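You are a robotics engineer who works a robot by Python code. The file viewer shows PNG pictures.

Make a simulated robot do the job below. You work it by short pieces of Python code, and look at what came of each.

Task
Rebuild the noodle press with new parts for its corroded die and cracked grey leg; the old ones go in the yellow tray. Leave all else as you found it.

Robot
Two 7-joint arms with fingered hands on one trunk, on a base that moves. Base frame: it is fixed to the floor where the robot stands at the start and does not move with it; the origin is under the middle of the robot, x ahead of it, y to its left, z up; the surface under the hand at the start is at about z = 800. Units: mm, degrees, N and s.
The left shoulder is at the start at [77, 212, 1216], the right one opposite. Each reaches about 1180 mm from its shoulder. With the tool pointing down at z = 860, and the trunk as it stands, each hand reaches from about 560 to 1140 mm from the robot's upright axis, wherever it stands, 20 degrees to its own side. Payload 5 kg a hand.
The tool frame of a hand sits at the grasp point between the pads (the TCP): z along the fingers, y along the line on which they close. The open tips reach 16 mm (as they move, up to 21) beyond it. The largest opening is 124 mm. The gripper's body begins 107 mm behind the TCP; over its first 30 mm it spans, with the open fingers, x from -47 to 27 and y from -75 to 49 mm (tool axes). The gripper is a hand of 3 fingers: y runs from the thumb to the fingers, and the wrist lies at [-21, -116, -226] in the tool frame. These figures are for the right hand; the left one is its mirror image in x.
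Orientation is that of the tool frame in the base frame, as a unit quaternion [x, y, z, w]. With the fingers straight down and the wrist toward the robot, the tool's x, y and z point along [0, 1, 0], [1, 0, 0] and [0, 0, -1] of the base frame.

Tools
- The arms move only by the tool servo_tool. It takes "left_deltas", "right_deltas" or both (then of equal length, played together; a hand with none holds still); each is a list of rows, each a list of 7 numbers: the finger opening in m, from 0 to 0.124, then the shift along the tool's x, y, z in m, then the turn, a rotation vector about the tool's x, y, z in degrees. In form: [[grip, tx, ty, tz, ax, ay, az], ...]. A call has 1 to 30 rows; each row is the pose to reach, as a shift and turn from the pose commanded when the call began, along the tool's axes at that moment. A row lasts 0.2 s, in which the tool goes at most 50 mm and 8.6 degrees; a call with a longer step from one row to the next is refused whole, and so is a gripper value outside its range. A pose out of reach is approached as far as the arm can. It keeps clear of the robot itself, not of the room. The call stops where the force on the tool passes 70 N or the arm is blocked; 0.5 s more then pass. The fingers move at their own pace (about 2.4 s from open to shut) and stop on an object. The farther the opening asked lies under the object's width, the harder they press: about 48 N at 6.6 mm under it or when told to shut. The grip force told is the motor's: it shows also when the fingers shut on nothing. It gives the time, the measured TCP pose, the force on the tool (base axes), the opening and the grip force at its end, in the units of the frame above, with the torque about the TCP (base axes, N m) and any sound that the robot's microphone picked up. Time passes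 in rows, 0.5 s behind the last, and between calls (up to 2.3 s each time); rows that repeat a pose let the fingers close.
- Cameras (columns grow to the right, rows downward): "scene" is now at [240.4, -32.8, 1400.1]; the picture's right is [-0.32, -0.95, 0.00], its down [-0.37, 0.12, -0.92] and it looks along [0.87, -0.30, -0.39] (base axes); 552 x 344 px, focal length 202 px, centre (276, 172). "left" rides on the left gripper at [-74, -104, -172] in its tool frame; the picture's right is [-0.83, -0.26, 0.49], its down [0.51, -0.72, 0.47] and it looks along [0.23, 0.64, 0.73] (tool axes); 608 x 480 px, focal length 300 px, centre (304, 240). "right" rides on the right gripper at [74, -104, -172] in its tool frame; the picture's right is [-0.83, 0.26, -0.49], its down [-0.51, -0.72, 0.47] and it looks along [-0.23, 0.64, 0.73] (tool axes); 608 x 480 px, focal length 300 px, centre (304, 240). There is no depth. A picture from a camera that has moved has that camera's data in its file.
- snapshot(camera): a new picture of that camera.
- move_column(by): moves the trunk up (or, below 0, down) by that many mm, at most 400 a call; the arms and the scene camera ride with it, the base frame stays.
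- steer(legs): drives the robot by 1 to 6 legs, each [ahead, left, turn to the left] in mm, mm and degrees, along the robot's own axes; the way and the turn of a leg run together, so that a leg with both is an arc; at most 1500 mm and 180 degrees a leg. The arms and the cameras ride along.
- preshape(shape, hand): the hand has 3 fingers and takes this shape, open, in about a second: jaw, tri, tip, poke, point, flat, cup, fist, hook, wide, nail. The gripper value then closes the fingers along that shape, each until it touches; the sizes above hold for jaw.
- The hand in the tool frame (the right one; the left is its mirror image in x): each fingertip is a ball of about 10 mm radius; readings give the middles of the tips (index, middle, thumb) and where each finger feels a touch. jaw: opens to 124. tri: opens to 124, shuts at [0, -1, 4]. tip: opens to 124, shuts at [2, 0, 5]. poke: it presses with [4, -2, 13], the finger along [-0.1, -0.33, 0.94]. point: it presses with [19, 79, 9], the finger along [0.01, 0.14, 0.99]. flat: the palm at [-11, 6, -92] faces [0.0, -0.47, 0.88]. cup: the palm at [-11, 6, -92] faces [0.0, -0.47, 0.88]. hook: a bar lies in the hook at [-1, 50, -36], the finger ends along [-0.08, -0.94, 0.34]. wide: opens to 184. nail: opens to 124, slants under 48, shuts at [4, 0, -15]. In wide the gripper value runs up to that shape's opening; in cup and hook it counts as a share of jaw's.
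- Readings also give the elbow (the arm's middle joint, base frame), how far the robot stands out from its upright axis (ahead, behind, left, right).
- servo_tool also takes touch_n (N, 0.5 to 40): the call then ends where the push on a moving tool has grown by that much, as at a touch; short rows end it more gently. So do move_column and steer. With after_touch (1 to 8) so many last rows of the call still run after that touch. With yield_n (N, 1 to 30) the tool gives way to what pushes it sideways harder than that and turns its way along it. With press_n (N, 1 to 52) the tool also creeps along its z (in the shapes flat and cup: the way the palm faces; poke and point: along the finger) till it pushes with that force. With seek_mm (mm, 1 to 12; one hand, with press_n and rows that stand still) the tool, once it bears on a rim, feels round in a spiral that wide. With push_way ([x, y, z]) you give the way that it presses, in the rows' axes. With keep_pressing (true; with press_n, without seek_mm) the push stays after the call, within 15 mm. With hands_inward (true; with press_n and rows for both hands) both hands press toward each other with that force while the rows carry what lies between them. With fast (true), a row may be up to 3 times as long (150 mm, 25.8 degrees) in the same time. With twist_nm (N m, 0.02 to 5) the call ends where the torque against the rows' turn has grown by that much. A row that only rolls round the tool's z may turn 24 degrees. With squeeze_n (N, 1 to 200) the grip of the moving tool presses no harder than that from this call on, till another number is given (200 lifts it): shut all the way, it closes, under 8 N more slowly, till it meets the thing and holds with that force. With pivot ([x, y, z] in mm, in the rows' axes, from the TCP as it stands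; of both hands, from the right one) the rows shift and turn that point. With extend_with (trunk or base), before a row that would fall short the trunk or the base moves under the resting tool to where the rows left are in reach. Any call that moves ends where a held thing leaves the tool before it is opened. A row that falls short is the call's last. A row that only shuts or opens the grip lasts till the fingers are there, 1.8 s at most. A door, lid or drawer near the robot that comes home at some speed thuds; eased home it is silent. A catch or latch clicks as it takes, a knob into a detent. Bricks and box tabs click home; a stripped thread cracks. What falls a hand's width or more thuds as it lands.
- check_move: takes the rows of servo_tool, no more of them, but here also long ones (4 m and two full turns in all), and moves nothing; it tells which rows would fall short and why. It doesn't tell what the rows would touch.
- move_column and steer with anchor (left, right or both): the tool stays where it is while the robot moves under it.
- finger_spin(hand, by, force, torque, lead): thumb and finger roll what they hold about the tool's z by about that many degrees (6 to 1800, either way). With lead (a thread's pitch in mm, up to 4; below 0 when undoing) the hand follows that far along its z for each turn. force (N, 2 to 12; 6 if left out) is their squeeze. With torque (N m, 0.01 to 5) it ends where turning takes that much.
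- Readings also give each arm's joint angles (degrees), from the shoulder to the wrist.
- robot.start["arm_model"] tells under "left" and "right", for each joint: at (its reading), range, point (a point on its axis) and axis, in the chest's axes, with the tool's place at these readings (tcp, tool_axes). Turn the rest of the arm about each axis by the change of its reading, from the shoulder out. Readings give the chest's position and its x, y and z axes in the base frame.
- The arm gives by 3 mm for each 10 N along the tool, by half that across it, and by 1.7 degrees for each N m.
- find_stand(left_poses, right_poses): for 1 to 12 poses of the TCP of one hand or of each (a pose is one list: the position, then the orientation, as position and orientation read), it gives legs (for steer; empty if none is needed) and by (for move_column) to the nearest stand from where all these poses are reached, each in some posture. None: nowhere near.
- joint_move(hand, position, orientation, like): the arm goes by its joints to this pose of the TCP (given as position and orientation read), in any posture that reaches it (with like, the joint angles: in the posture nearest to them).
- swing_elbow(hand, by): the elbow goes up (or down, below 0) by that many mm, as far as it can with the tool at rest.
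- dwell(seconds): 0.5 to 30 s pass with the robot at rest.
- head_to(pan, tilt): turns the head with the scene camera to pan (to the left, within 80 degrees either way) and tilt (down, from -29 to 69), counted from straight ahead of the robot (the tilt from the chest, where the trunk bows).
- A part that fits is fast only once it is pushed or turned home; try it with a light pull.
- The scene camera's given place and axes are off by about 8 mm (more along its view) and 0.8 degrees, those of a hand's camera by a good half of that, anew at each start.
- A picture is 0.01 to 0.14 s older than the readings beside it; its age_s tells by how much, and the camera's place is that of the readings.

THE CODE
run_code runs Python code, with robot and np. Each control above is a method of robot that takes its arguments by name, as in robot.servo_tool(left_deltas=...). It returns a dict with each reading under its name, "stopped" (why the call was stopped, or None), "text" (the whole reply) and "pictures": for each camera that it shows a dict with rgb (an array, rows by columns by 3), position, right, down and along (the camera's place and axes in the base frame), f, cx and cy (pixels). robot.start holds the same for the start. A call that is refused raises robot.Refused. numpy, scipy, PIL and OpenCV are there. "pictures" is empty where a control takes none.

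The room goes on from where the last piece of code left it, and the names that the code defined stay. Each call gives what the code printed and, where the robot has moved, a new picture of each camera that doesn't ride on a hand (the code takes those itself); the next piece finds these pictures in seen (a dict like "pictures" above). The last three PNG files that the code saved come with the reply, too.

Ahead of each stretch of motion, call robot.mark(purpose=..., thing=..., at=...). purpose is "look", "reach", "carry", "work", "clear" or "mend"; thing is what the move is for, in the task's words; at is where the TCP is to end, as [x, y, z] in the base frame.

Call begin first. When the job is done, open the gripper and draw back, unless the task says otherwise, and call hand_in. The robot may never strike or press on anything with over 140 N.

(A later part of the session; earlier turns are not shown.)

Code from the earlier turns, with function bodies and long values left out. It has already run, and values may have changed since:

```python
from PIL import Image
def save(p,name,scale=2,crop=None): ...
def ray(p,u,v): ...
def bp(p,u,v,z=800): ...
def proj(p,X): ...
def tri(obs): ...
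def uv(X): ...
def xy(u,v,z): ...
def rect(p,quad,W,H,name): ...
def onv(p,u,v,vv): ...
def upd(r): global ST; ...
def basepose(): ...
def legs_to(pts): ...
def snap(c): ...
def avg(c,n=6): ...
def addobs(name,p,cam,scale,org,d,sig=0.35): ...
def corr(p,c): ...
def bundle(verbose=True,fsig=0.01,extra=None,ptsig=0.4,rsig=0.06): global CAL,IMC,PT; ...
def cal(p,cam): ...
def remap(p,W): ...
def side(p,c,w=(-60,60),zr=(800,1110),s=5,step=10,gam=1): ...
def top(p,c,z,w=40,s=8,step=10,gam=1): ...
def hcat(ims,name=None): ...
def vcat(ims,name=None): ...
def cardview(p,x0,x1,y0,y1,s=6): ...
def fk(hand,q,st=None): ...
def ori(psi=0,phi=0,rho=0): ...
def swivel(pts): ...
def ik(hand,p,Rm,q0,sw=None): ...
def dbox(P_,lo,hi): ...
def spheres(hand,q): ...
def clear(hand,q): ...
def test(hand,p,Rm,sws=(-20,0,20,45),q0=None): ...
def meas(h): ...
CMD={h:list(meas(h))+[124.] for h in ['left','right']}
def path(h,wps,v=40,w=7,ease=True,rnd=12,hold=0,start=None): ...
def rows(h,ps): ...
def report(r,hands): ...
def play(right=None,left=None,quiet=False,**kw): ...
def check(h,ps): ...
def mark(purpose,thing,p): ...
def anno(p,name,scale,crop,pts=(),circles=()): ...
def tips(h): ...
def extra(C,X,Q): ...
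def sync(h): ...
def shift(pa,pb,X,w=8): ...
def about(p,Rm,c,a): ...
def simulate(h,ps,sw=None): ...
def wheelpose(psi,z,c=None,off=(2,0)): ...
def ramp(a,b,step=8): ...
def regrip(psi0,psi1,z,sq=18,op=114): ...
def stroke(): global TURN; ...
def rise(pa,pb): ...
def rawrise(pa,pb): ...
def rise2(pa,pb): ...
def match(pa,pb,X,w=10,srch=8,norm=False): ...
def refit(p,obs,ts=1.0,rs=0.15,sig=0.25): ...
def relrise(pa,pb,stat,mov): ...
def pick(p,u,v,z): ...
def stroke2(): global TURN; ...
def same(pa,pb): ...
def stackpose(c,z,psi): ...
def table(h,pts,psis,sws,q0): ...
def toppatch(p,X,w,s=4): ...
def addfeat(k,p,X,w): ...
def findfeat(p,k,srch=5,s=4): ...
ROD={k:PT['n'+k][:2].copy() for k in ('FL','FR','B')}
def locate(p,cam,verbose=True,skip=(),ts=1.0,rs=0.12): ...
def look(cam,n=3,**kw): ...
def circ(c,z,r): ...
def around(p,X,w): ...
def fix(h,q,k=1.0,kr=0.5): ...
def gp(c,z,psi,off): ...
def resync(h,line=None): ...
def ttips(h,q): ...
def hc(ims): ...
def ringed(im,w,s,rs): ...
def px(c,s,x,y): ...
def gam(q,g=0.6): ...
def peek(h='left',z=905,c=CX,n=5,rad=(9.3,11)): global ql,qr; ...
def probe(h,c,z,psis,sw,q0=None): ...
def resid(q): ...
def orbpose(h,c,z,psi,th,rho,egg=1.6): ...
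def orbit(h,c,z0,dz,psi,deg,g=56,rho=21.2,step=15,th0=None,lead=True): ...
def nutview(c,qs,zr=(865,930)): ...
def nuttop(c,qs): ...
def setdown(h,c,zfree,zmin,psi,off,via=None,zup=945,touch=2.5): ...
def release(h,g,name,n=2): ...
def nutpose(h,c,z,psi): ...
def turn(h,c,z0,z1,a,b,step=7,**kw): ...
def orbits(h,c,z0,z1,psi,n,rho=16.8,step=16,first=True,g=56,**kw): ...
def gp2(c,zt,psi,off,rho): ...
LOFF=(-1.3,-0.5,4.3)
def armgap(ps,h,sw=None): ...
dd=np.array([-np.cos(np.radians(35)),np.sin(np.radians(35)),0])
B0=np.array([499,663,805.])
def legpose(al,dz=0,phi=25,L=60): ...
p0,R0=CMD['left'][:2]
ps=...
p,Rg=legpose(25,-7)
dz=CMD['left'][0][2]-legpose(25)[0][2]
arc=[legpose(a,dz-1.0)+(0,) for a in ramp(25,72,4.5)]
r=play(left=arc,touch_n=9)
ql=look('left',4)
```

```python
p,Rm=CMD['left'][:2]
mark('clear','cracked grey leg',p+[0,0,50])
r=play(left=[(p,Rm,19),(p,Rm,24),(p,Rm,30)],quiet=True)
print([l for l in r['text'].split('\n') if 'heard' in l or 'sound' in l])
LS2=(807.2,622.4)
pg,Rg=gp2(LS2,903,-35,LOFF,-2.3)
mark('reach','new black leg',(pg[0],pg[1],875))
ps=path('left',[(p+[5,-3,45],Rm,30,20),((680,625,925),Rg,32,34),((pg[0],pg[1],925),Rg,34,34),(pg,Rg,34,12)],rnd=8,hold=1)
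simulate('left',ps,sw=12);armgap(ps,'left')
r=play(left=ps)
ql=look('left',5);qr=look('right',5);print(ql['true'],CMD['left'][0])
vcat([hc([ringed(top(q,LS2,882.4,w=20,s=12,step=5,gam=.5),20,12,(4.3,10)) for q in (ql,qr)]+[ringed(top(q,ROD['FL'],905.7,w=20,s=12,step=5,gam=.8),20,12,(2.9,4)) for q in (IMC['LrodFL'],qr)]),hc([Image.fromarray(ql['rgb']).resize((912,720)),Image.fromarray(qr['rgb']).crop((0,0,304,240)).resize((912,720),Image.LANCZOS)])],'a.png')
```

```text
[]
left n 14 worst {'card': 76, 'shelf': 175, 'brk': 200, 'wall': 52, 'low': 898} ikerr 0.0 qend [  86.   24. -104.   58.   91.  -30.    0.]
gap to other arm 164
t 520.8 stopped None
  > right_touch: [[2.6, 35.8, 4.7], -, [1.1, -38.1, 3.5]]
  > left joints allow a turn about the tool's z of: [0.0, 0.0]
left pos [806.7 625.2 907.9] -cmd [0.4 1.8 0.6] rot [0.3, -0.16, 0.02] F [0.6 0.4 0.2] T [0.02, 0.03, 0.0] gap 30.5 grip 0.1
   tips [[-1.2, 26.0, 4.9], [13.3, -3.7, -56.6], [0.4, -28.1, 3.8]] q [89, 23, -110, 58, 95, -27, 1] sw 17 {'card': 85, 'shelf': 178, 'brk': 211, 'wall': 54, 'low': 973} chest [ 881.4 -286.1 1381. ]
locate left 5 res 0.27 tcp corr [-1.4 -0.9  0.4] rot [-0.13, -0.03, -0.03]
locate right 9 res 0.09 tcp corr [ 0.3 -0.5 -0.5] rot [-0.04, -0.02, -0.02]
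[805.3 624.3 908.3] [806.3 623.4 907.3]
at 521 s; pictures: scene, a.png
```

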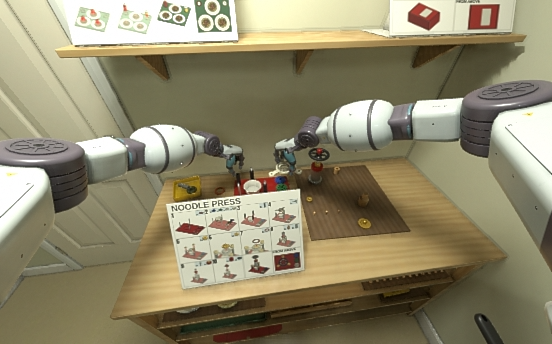

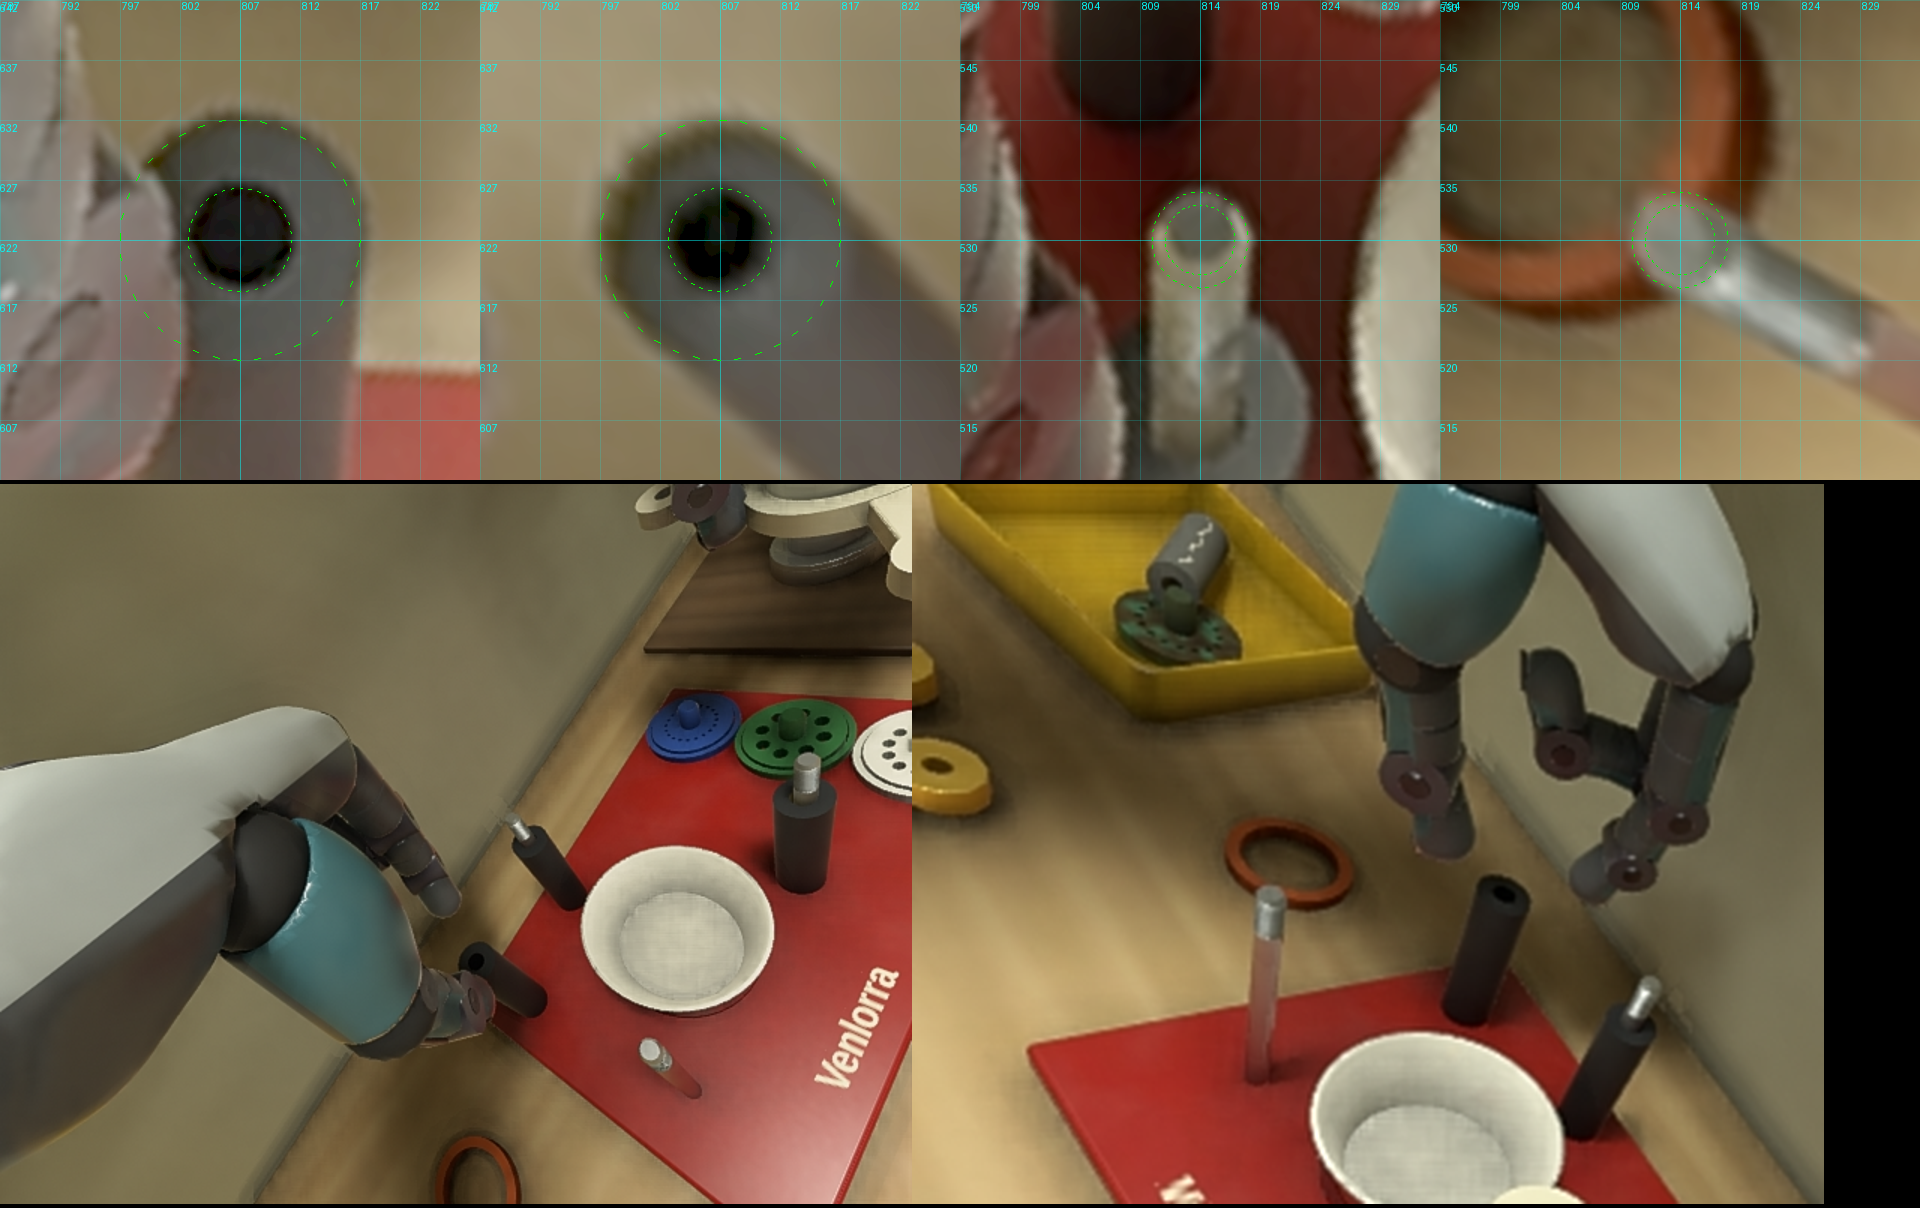

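```python
fix('left',ql)
LS2=(807.3,622.8);LOFF=(-1.2,-1.2,4.3)
pg,Rg=gp2(LS2,871,-35,LOFF,-2.3)
r=play(left=path('left',[(pg+[0,0,14],Rg,31,10),(pg,Rg,29,6)],rnd=0,hold=1),quiet=True)
ql=look('left',3);e=pg-ql['true'];print(e)
if np.linalg.norm(e[:2])>1.2: CMD['left'][0]=CMD['left'][0]-0.8*np.r_[e[:2],0]
r=play(left=[(pg,Rg,24),(pg,Rg,0),(pg,Rg,0),(pg,Rg,0)],squeeze_n=7)
ql=look('left',4);IMC['Lnewheld']=ql;print(ql['true'],pg);ZG=ql['true'][2]
p2,_=gp2(ROD['FL'],871,-35,LOFF,-2.3);p2[2]=ZG+100
mark('carry','new black leg',(p2[0],p2[1],ZG))
ps=path('left',[(pg+[0,0,50],Rg,0,16),((pg[0],pg[1]-25,p2[2]+8),Rg,0,24),(p2+[0,0,8],Rg,0,20),(p2,Rg,0,8)],rnd=6,hold=1)
r=play(left=ps)
peek('left',z=925,c=ROD['FL'])
hcat([side(q,ROD['FL'],w=(-25,25),zr=(880,1000),s=8,step=5,gam=.6) for q in (ql,IMC['Loldlift'],qr,IMC['Roldlift'])],'b.png')
```

```text
locate left 2 res 0.10 tcp corr [ 0.4 -0.2  0.3] rot [0.01, 0.01, -0.02]
[-2.  -0.4  0.3]
t 523.9 stopped None
  > left_mean force: [0.31, 0.08, 0.25]
  > left_touch: [[-3.2, 10.4, 4.6], -, [1.3, -9.8, 3.8]]
  > right_mean force: [-0.16, -0.12, -1.28]
  > right_touch: [[2.5, 36.0, 6.1], -, [1.7, -37.6, 3.3]]
  > left joints allow a turn about the tool's z of: [0.0, 0.0]
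left pos [807.3 625.6 874.9] -cmd [ 0.4  1.3 -0.4] rot [0.19, -0.27, -0.14] F [-0.6 -0.3  1.1] T [0.01, 0.01, 0.0] gap 18.7 grip 6.7
   tips [[-2.2, 16.7, 4.7], [12.2, -5.3, -67.0], [-0.7, -17.7, 3.0]] q [86, 22, -108, 55, 96, -26, -3] sw 16 {'card': 60, 'shelf': 205, 'brk': 236, 'wall': 53, 'low': 940} chest [ 881.  -286.  1380.9]
locate left 2 res 0.06 tcp corr [ 0.6 -1.1  0.2] rot [-0.0, 0.05, -0.03]
[807.8 624.5 875.1] [806.9 624.3 875.3]
t 526.9 stopped None
  > left_touch: [[-2.7, 10.2, 4.3], -, [1.5, -9.7, 3.4]]
  > right_touch: [[0.6, 35.6, 5.0], -, [2.8, -37.0, 4.4]]
  > left joints allow a turn about the tool's z of: [0.0, -180.0]
left pos [812.6 531.9 975.8] -cmd [-0.7  0.1  0.7] rot [-0.16, -0.04, 0.02] F [-0.2 -0.3  0.5] T [0.04, 0.01, -0.03] gap 18.8 grip 7.3
   tips [[-2.2, 16.7, 4.7], [12.9, -4.3, -69.7], [-0.7, -17.7, 3.0]] q [100, 32, -118, 84, 76, -28, 29] sw 22 {'card': 97, 'shelf': 154, 'brk': 196, 'wall': 147, 'low': 1038} chest [ 881.5 -287.3 1379.4]
locate left 7 res 0.13 tcp corr [ 1.1 -0.2  0.1] rot [0.04, 0.01, -0.05]
locate right 9 res 0.08 tcp corr [ 0.4 -0.4 -0.4] rot [-0.04, -0.0, -0.03]
true [813.7 531.8 975.9] cmd [813.2 531.9 975.1] tips [825.2 544.3 971.9] [804.2 517.  972.2] mid [814.7 530.6 972. ]
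touch [[-2.7, 10.2, 4.3], None, [1.5, -9.7, 3.4]] [array([821.8, 538.7, 972. ]), None, array([807. , 524.8, 972.1])]
at 527 s; pictures: scene, a.png, b.png
```

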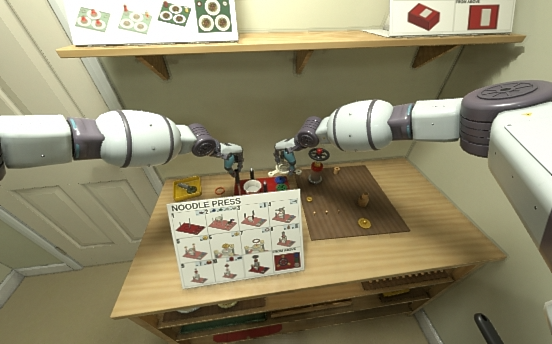

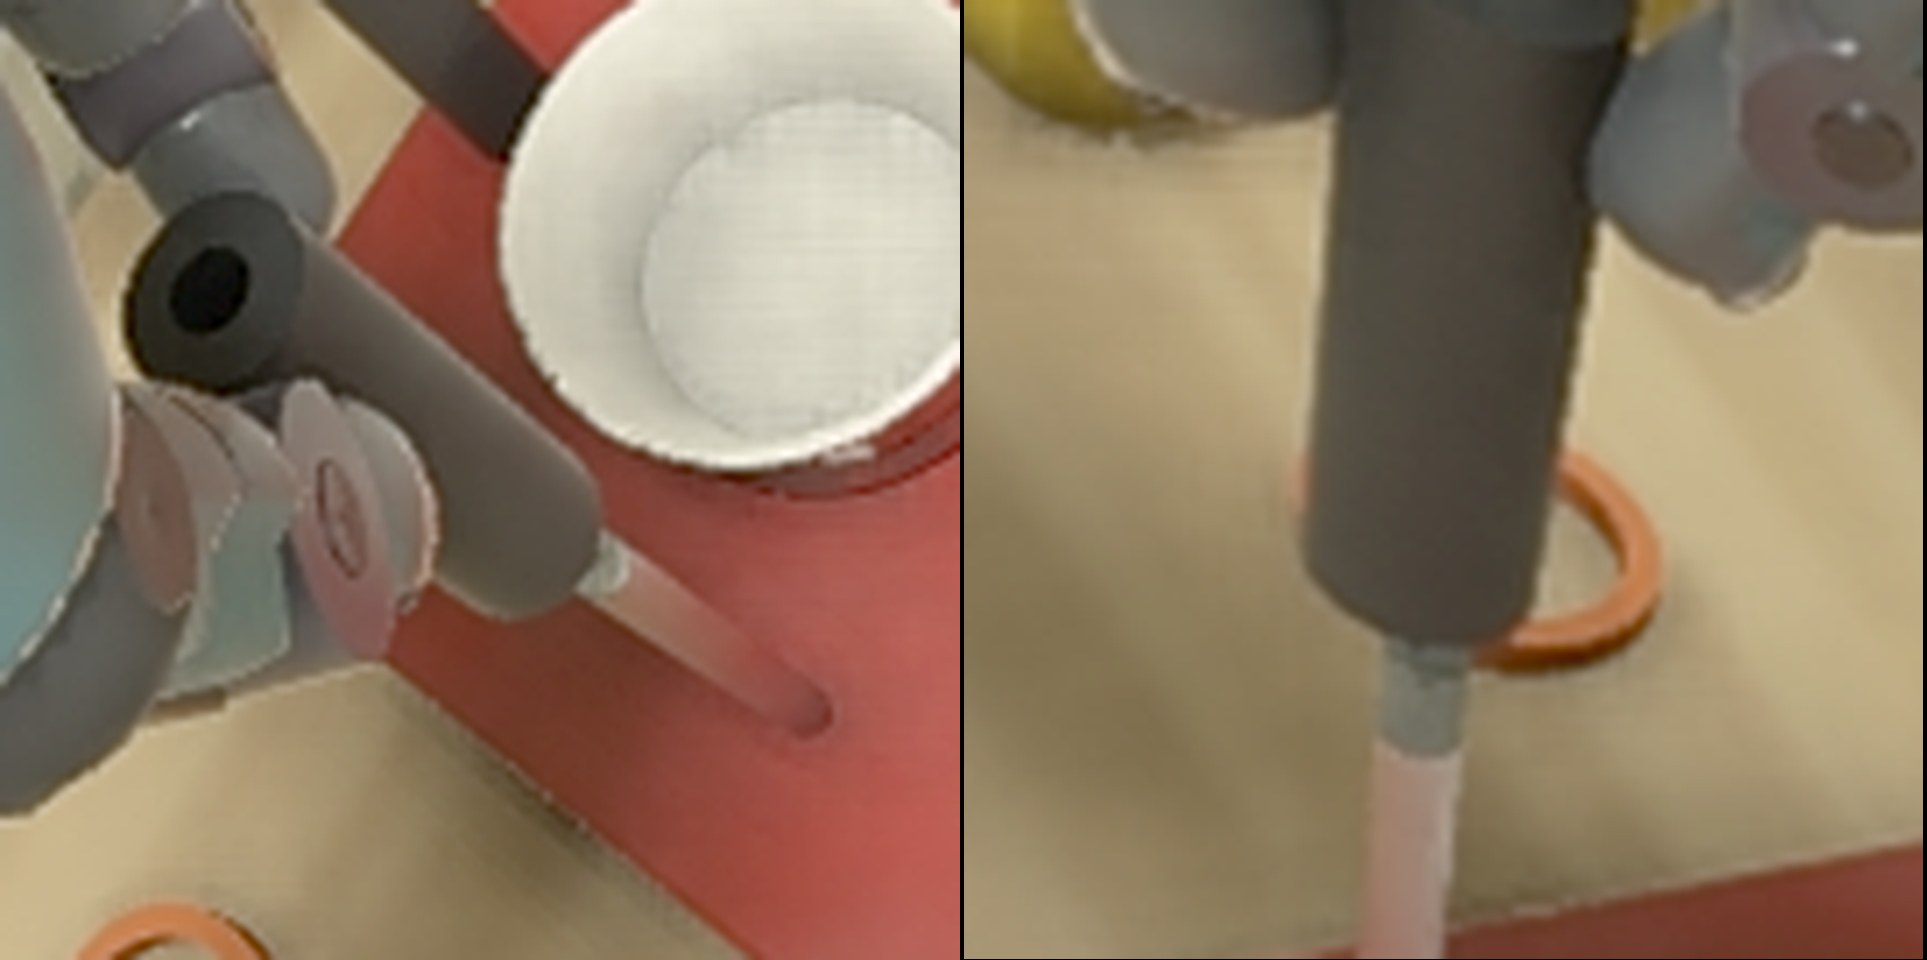

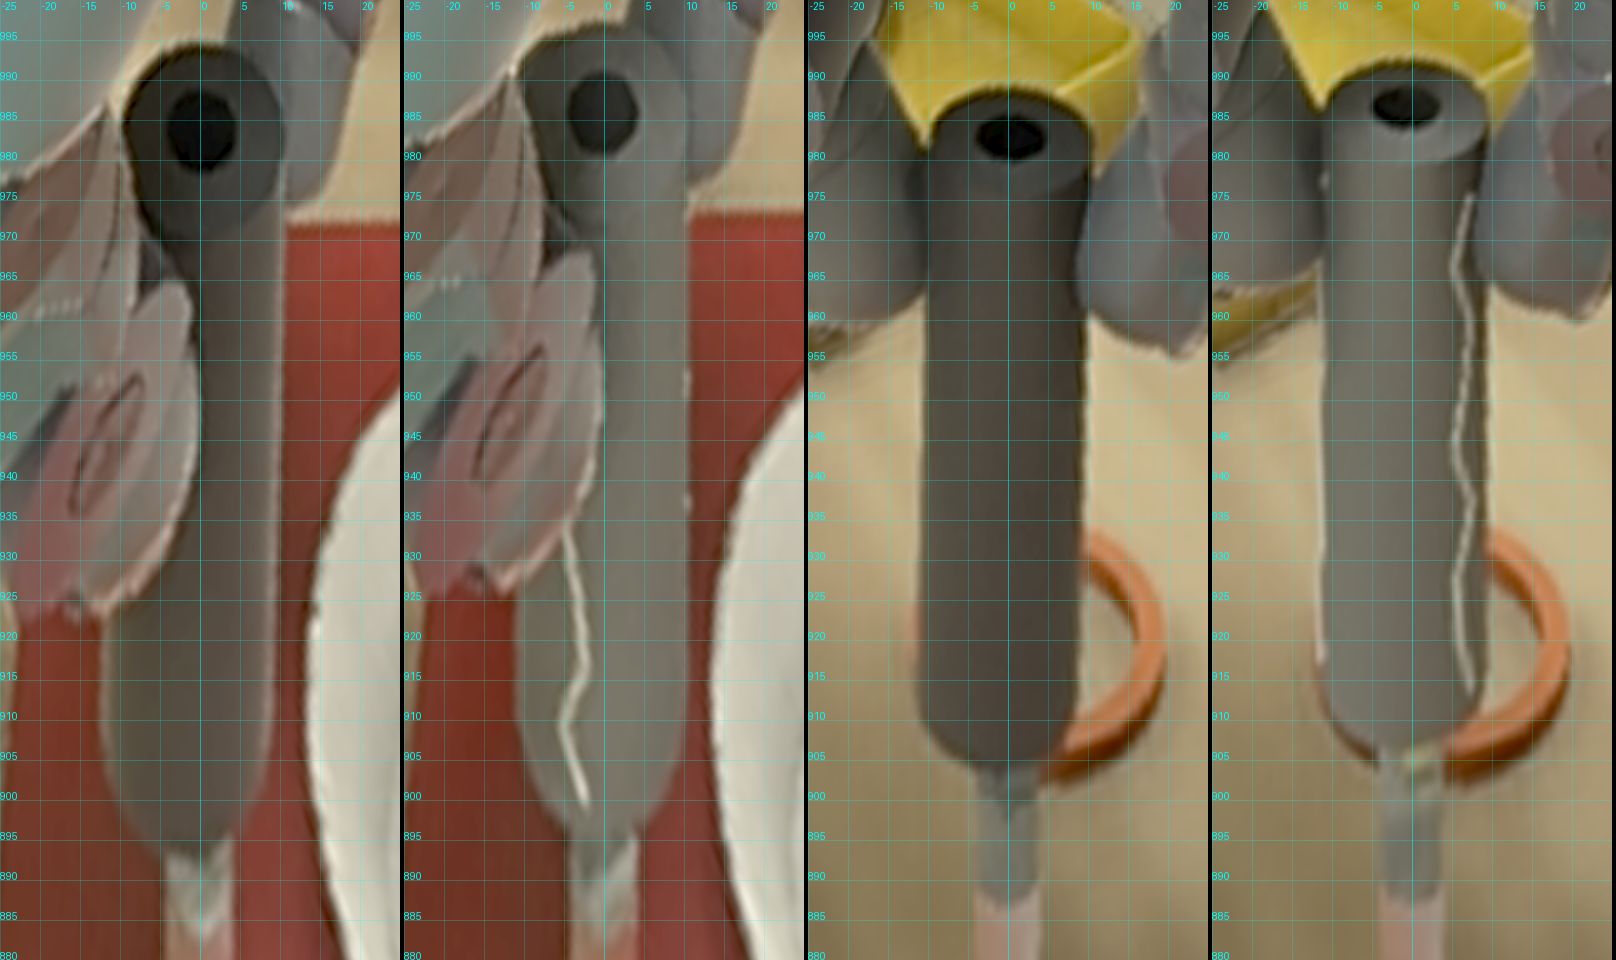

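```python
p,Rm=CMD['left'][:2]
mark('work','new black leg',(p[0],p[1],ZG))
p1=p+[1.5,0.1,-3.5]
r=play(left=path('left',[(p1,Rm,0,2.5),(p1+[0,0,-14],Rm,0,1.6)],rnd=0),touch_n=3)
if r['stopped']: resync('left')
peek('left',z=915,c=ROD['FL'])
hcat([side(q,ROD['FL'],w=(-25,25),zr=(870,990),s=8,step=5,gam=.6) for q in (ql,qr)],'b.png')
```

```text
t 529.8 stopped None
  > left_touch: [[-3.1, 8.7, 3.6], -, [0.5, -10.1, 4.1]]
  > right_touch: [[1.8, 35.9, 5.0], -, [1.9, -38.4, 3.4]]
  > left joints allow a turn about the tool's z of: [0.0, -180.0]
left pos [813.7 531.7 957.8] -cmd [-1.  -0.3  0.2] rot [-0.16, -0.04, 0.02] F [0.3 0.5 0.1] T [0.0, 0.03, 0.0] gap 19.3 grip 7.5
   tips [[-2.2, 16.7, 4.7], [12.9, -2.9, -71.0], [-1.5, -17.5, 3.0]] q [98, 32, -117, 83, 74, -27, 30] sw 22 {'card': 88, 'shelf': 165, 'brk': 206, 'wall': 146, 'low': 1021} chest [ 881.6 -287.1 1379.4]
locate left 8 res 0.22 tcp corr [ 1.  -1.   0.8] rot [0.05, 0.03, -0.08]
locate right 9 res 0.10 tcp corr [ 0.4 -0.4 -0.3] rot [-0.03, -0.01, -0.03]
true [814.8 530.7 958.6] cmd [814.7 532.  957.6] tips [826.2 543.2 954.5] [806.  515.6 954.9] mid [816.1 529.4 954.7]
touch [[-3.1, 8.7, 3.6], None, [0.5, -10.1, 4.1]] [array([822.4, 536.1, 955.3]), None, array([808.7, 522.8, 954.1])]
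at 530 s; pictures: scene, a.png, b.png
```

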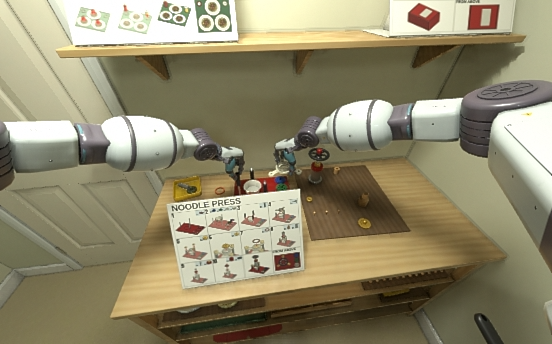

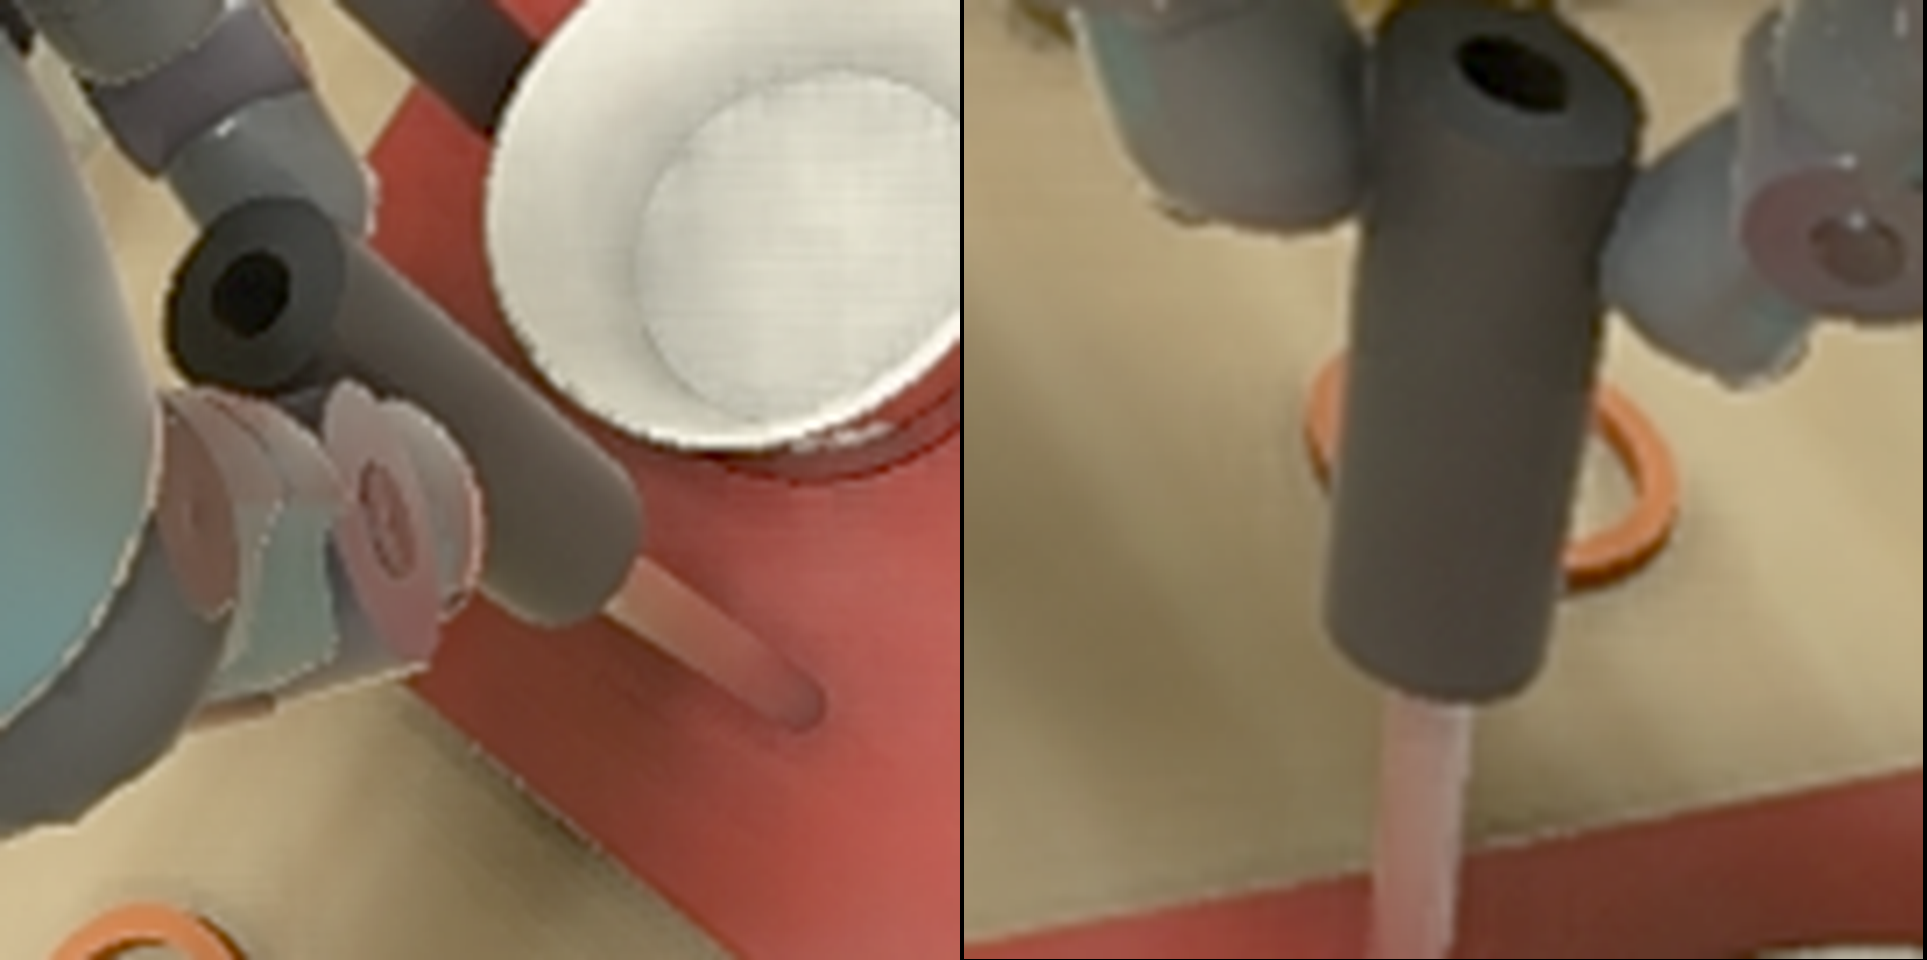

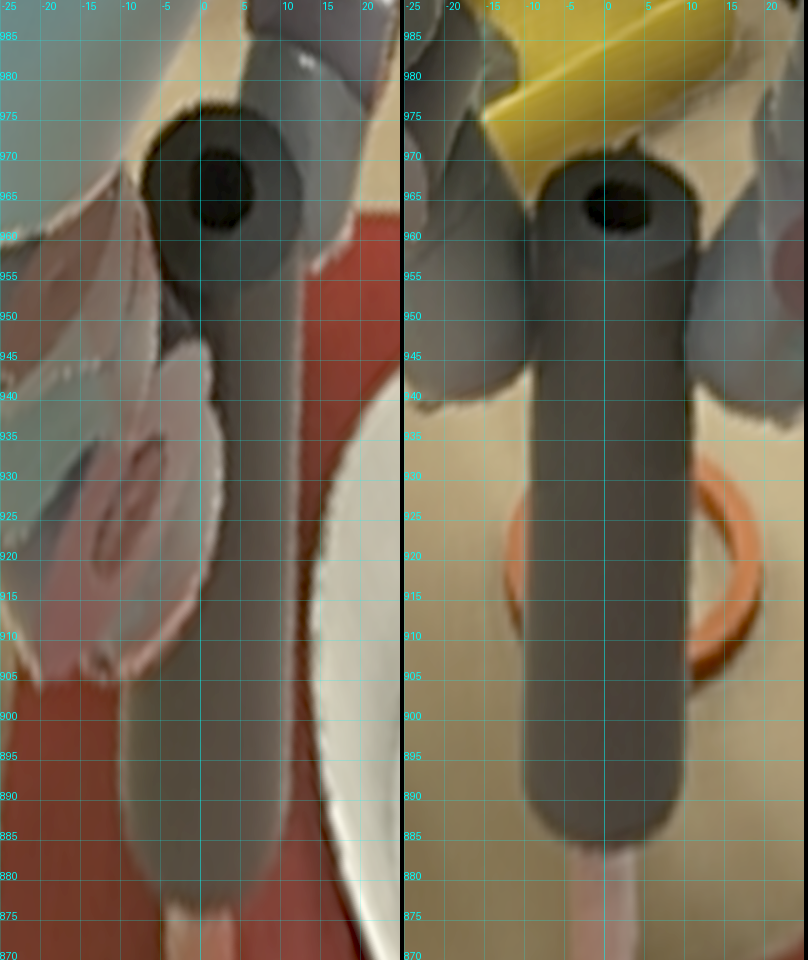

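```python
p,Rm=CMD['left'][:2];p1=p+[-2.2,-0.2,-12]
r=play(left=path('left',[(p1,Rm,0,4),((p1[0],p1[1],ZG+6),Rm,0,5),((p1[0],p1[1],ZG-5),Rm,0,1.6)],rnd=0),touch_n=4)
if r['stopped']: resync('left')
peek('left',z=870,c=ROD['FL'])
hcat([side(q,ROD['FL'],w=(-25,25),zr=(795,925),s=7,step=5,gam=.6) for q in (ql,IMC['Loldheld'],qr,IMC['RrodFL'])],'b.png')
```

```text
t 531.2 stopped stopped in row 5 (left hand): the force on the tool changed by as much as was asked; the commanded pose now lies on the row's line, as far along as the tool got
  > left_touch: [[-2.9, 10.3, 3.6], -, [-0.1, -10.1, 4.0]]
  > right_touch: [[2.0, 36.1, 6.1], -, [2.5, -38.1, 3.6]]
  > left joints allow a turn about the tool's z of: [0.0, -180.0]
  > stopped in row 5 (left hand): the force on the tool changed by as much as was asked; the commanded pose now lies on the row's line, as far along as the tool got
left pos [813.8 532.1 952.4] -cmd [ 1.3  0.3 82.3] rot [-0.16, -0.04, 0.02] F [ 0.   0.3 -0.2] T [0.03, 0.01, -0.01] gap 17.9 grip 6.9
   tips [[-1.9, 17.0, 4.1], [12.9, -2.9, -71.0], [-0.4, -17.7, 3.5]] q [98, 32, -117, 82, 74, -27, 30] sw 22 {'card': 84, 'shelf': 170, 'brk': 210, 'wall': 147, 'low': 1015} chest [ 881.6 -287.2 1379.4]
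locate left 8 res 0.23 tcp corr [-0.8 -0.   0.1] rot [-0.02, -0.06, 0.0]
locate right 9 res 0.09 tcp corr [ 0.3 -0.3 -0.2] rot [-0.03, -0.01, -0.03]
true [813.  532.1 952.5] cmd [812.5 531.8 952.4] tips [824.4 545.  949.1] [803.3 517.5 948.4] mid [813.8 531.2 948.7]
touch [[-2.9, 10.3, 3.6], None, [-0.1, -10.1, 4.0]] [array([821.4, 538.9, 949.3]), None, array([807.4, 523.9, 948.2])]
at 531 s; pictures: scene, a.png, b.png
```

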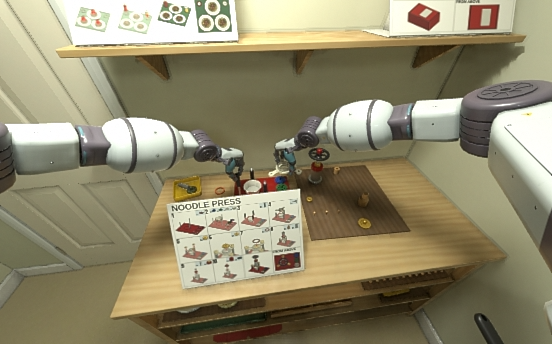

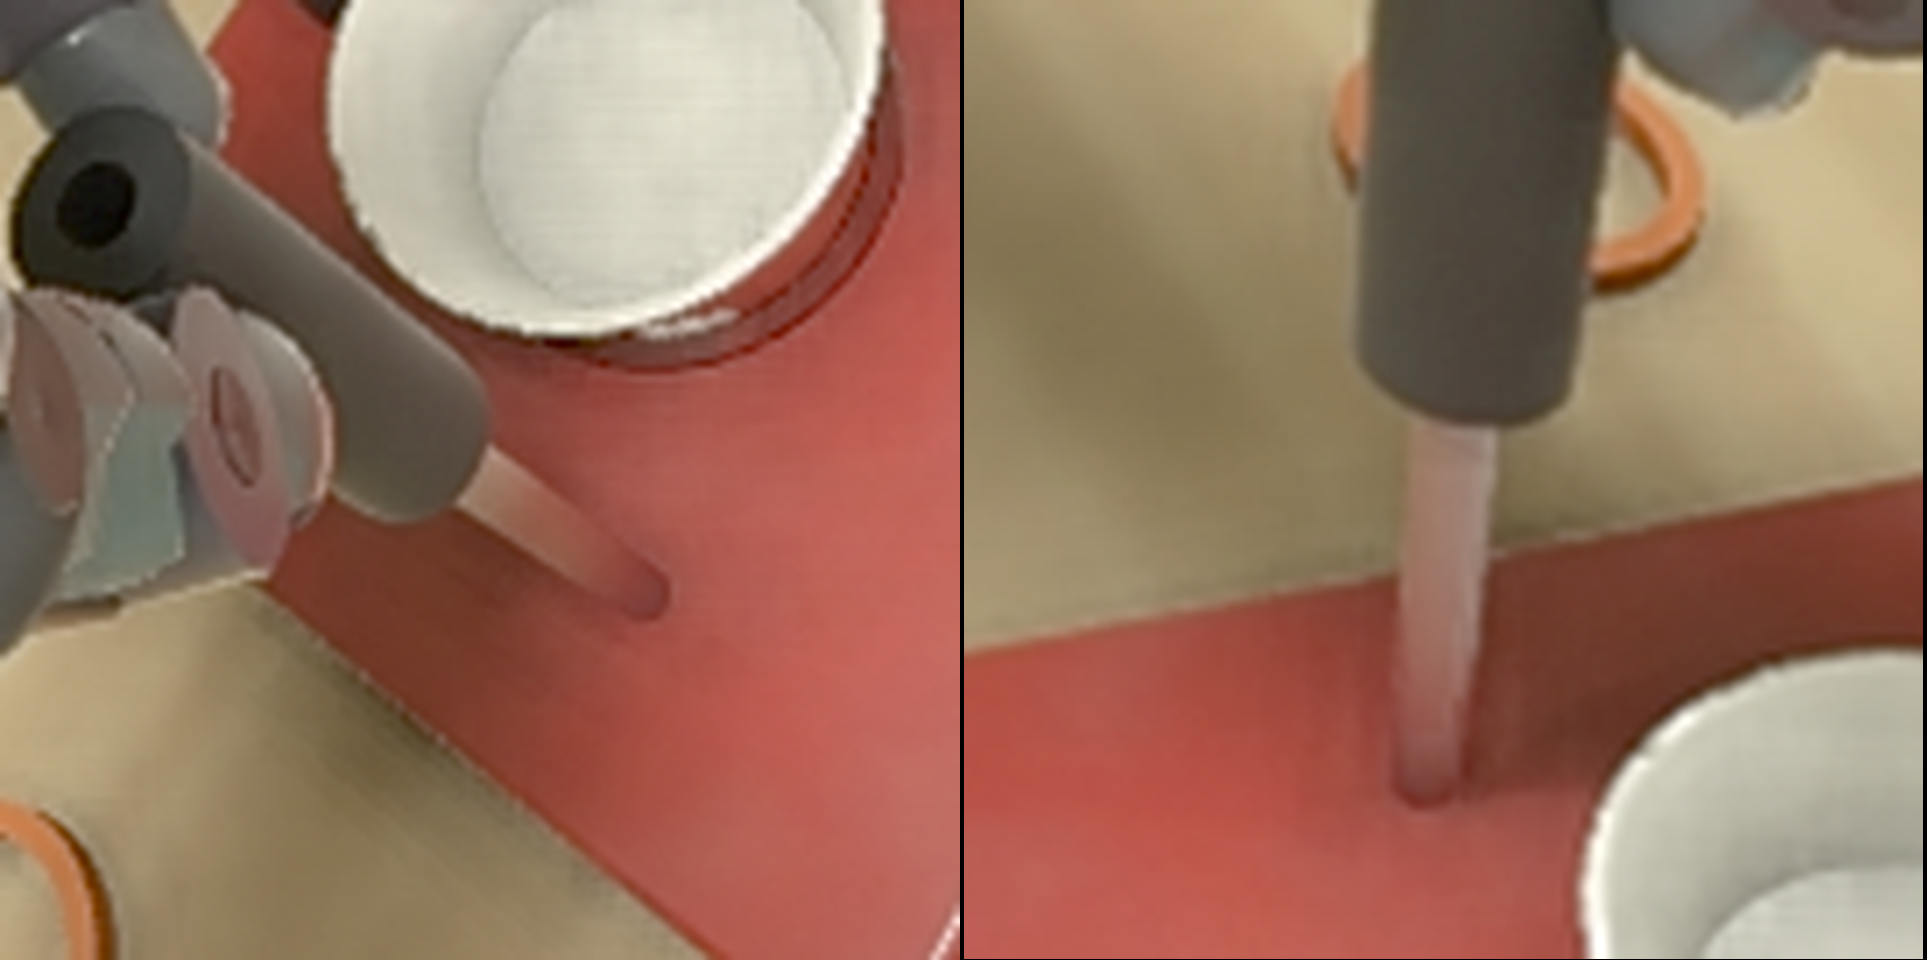

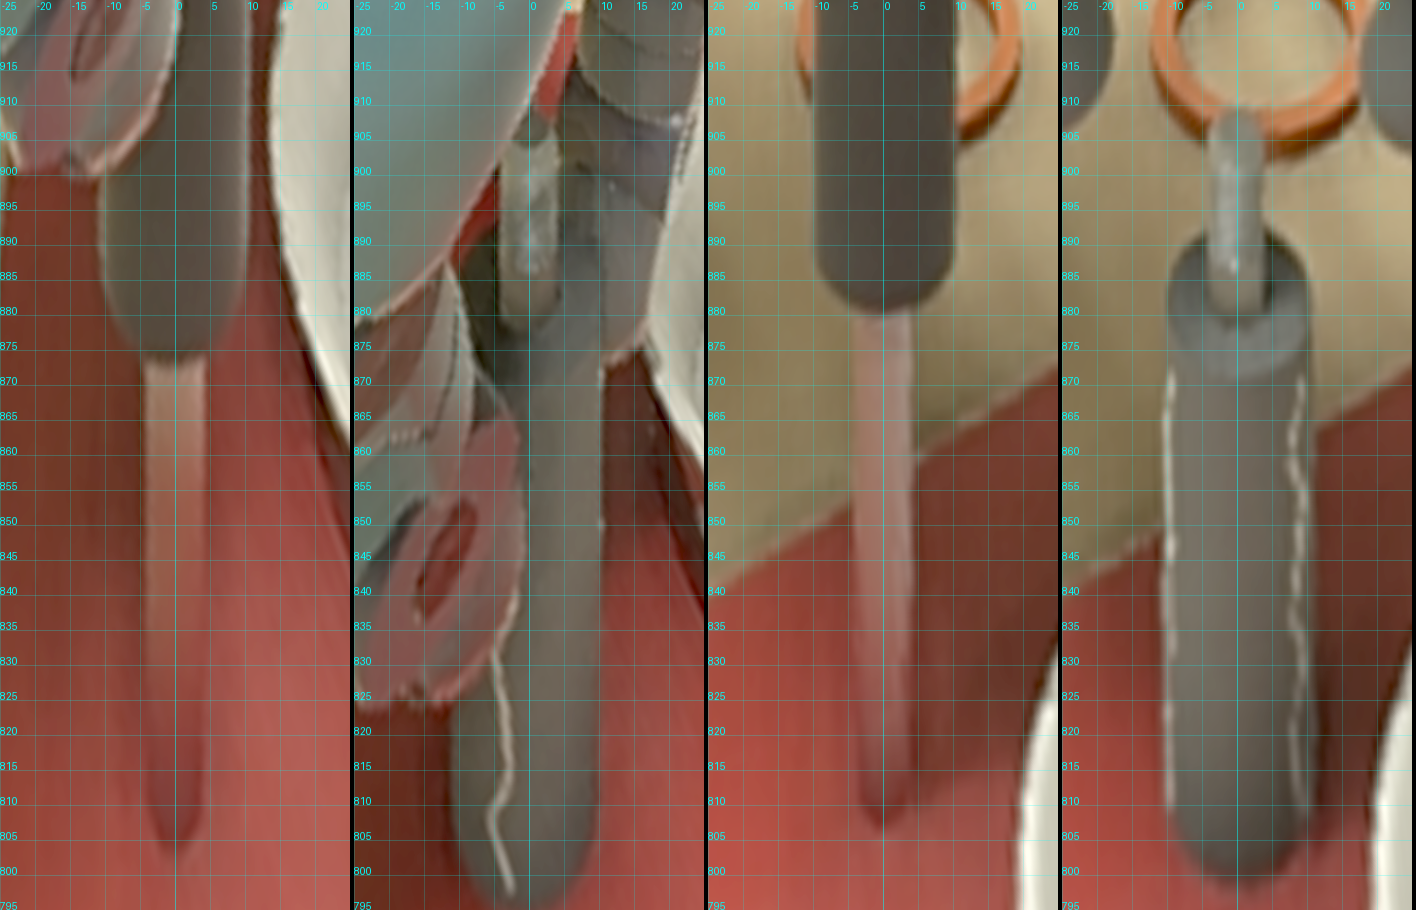

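```python
CMD['left'][0][:2]=ql['true'][:2]
p,Rm=CMD['left'][:2];p1=p+[0,-0.4,-8]
r=play(left=path('left',[(p1,Rm,0,2),((p1[0],p1[1],ZG+6),Rm,0,5),((p1[0],p1[1],ZG-6),Rm,0,1.6)],rnd=0),touch_n=4.5)
if r['stopped']: resync('left')
peek('left',z=870,c=ROD['FL'])
hcat([side(q,ROD['FL'],w=(-25,25),zr=(795,975),s=5,step=5,gam=.6) for q in (ql,IMC['Loldheld'],qr,IMC['RrodFL'])],'b.png')
```

```text
t 532.5 stopped stopped in row 4 (left hand): the force on the tool changed by as much as was asked; the commanded pose now lies on the row's line, as far along as the tool got
  > left_touch: [[-3.5, 9.7, 3.5], -, [-0.3, -10.2, 3.7]]
  > right_touch: [[2.4, 35.5, 4.2], -, [2.3, -38.4, 4.1]]
  > left joints allow a turn about the tool's z of: [0.0, -180.0]
  > stopped in row 4 (left hand): the force on the tool changed by as much as was asked; the commanded pose now lies on the row's line, as far along as the tool got
left pos [812.6 531.9 952. ] -cmd [-0.4  0.3 82.9] rot [-0.16, -0.04, 0.02] F [-0.4 -0.  -0.2] T [-0.01, 0.02, 0.0] gap 17.8 grip 6.6
   tips [[-1.9, 17.0, 4.1], [12.9, -2.9, -71.0], [-0.4, -16.8, 3.3]] q [98, 32, -117, 82, 74, -27, 29] sw 22 {'card': 85, 'shelf': 171, 'brk': 210, 'wall': 146, 'low': 1015} chest [ 881.5 -287.8 1379.4]
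locate left 8 res 0.29 tcp corr [ 0.5 -1.2  1.4] rot [0.07, 0.01, -0.07]
locate right 9 res 0.13 tcp corr [ 0.4 -0.4 -0.2] rot [-0.03, -0.01, -0.03]
true [813.1 530.7 953.4] cmd [813.  531.7 952. ] tips [824.5 543.6 949.9] [803.9 516.8 949.4] mid [814.2 530.2 949.7]
touch [[-3.5, 9.7, 3.5], None, [-0.3, -10.2, 3.7]] [array([821.6, 536.7, 950.3]), None, array([807.6, 522.3, 949.3])]
at 533 s; pictures: scene, a.png, b.png
```

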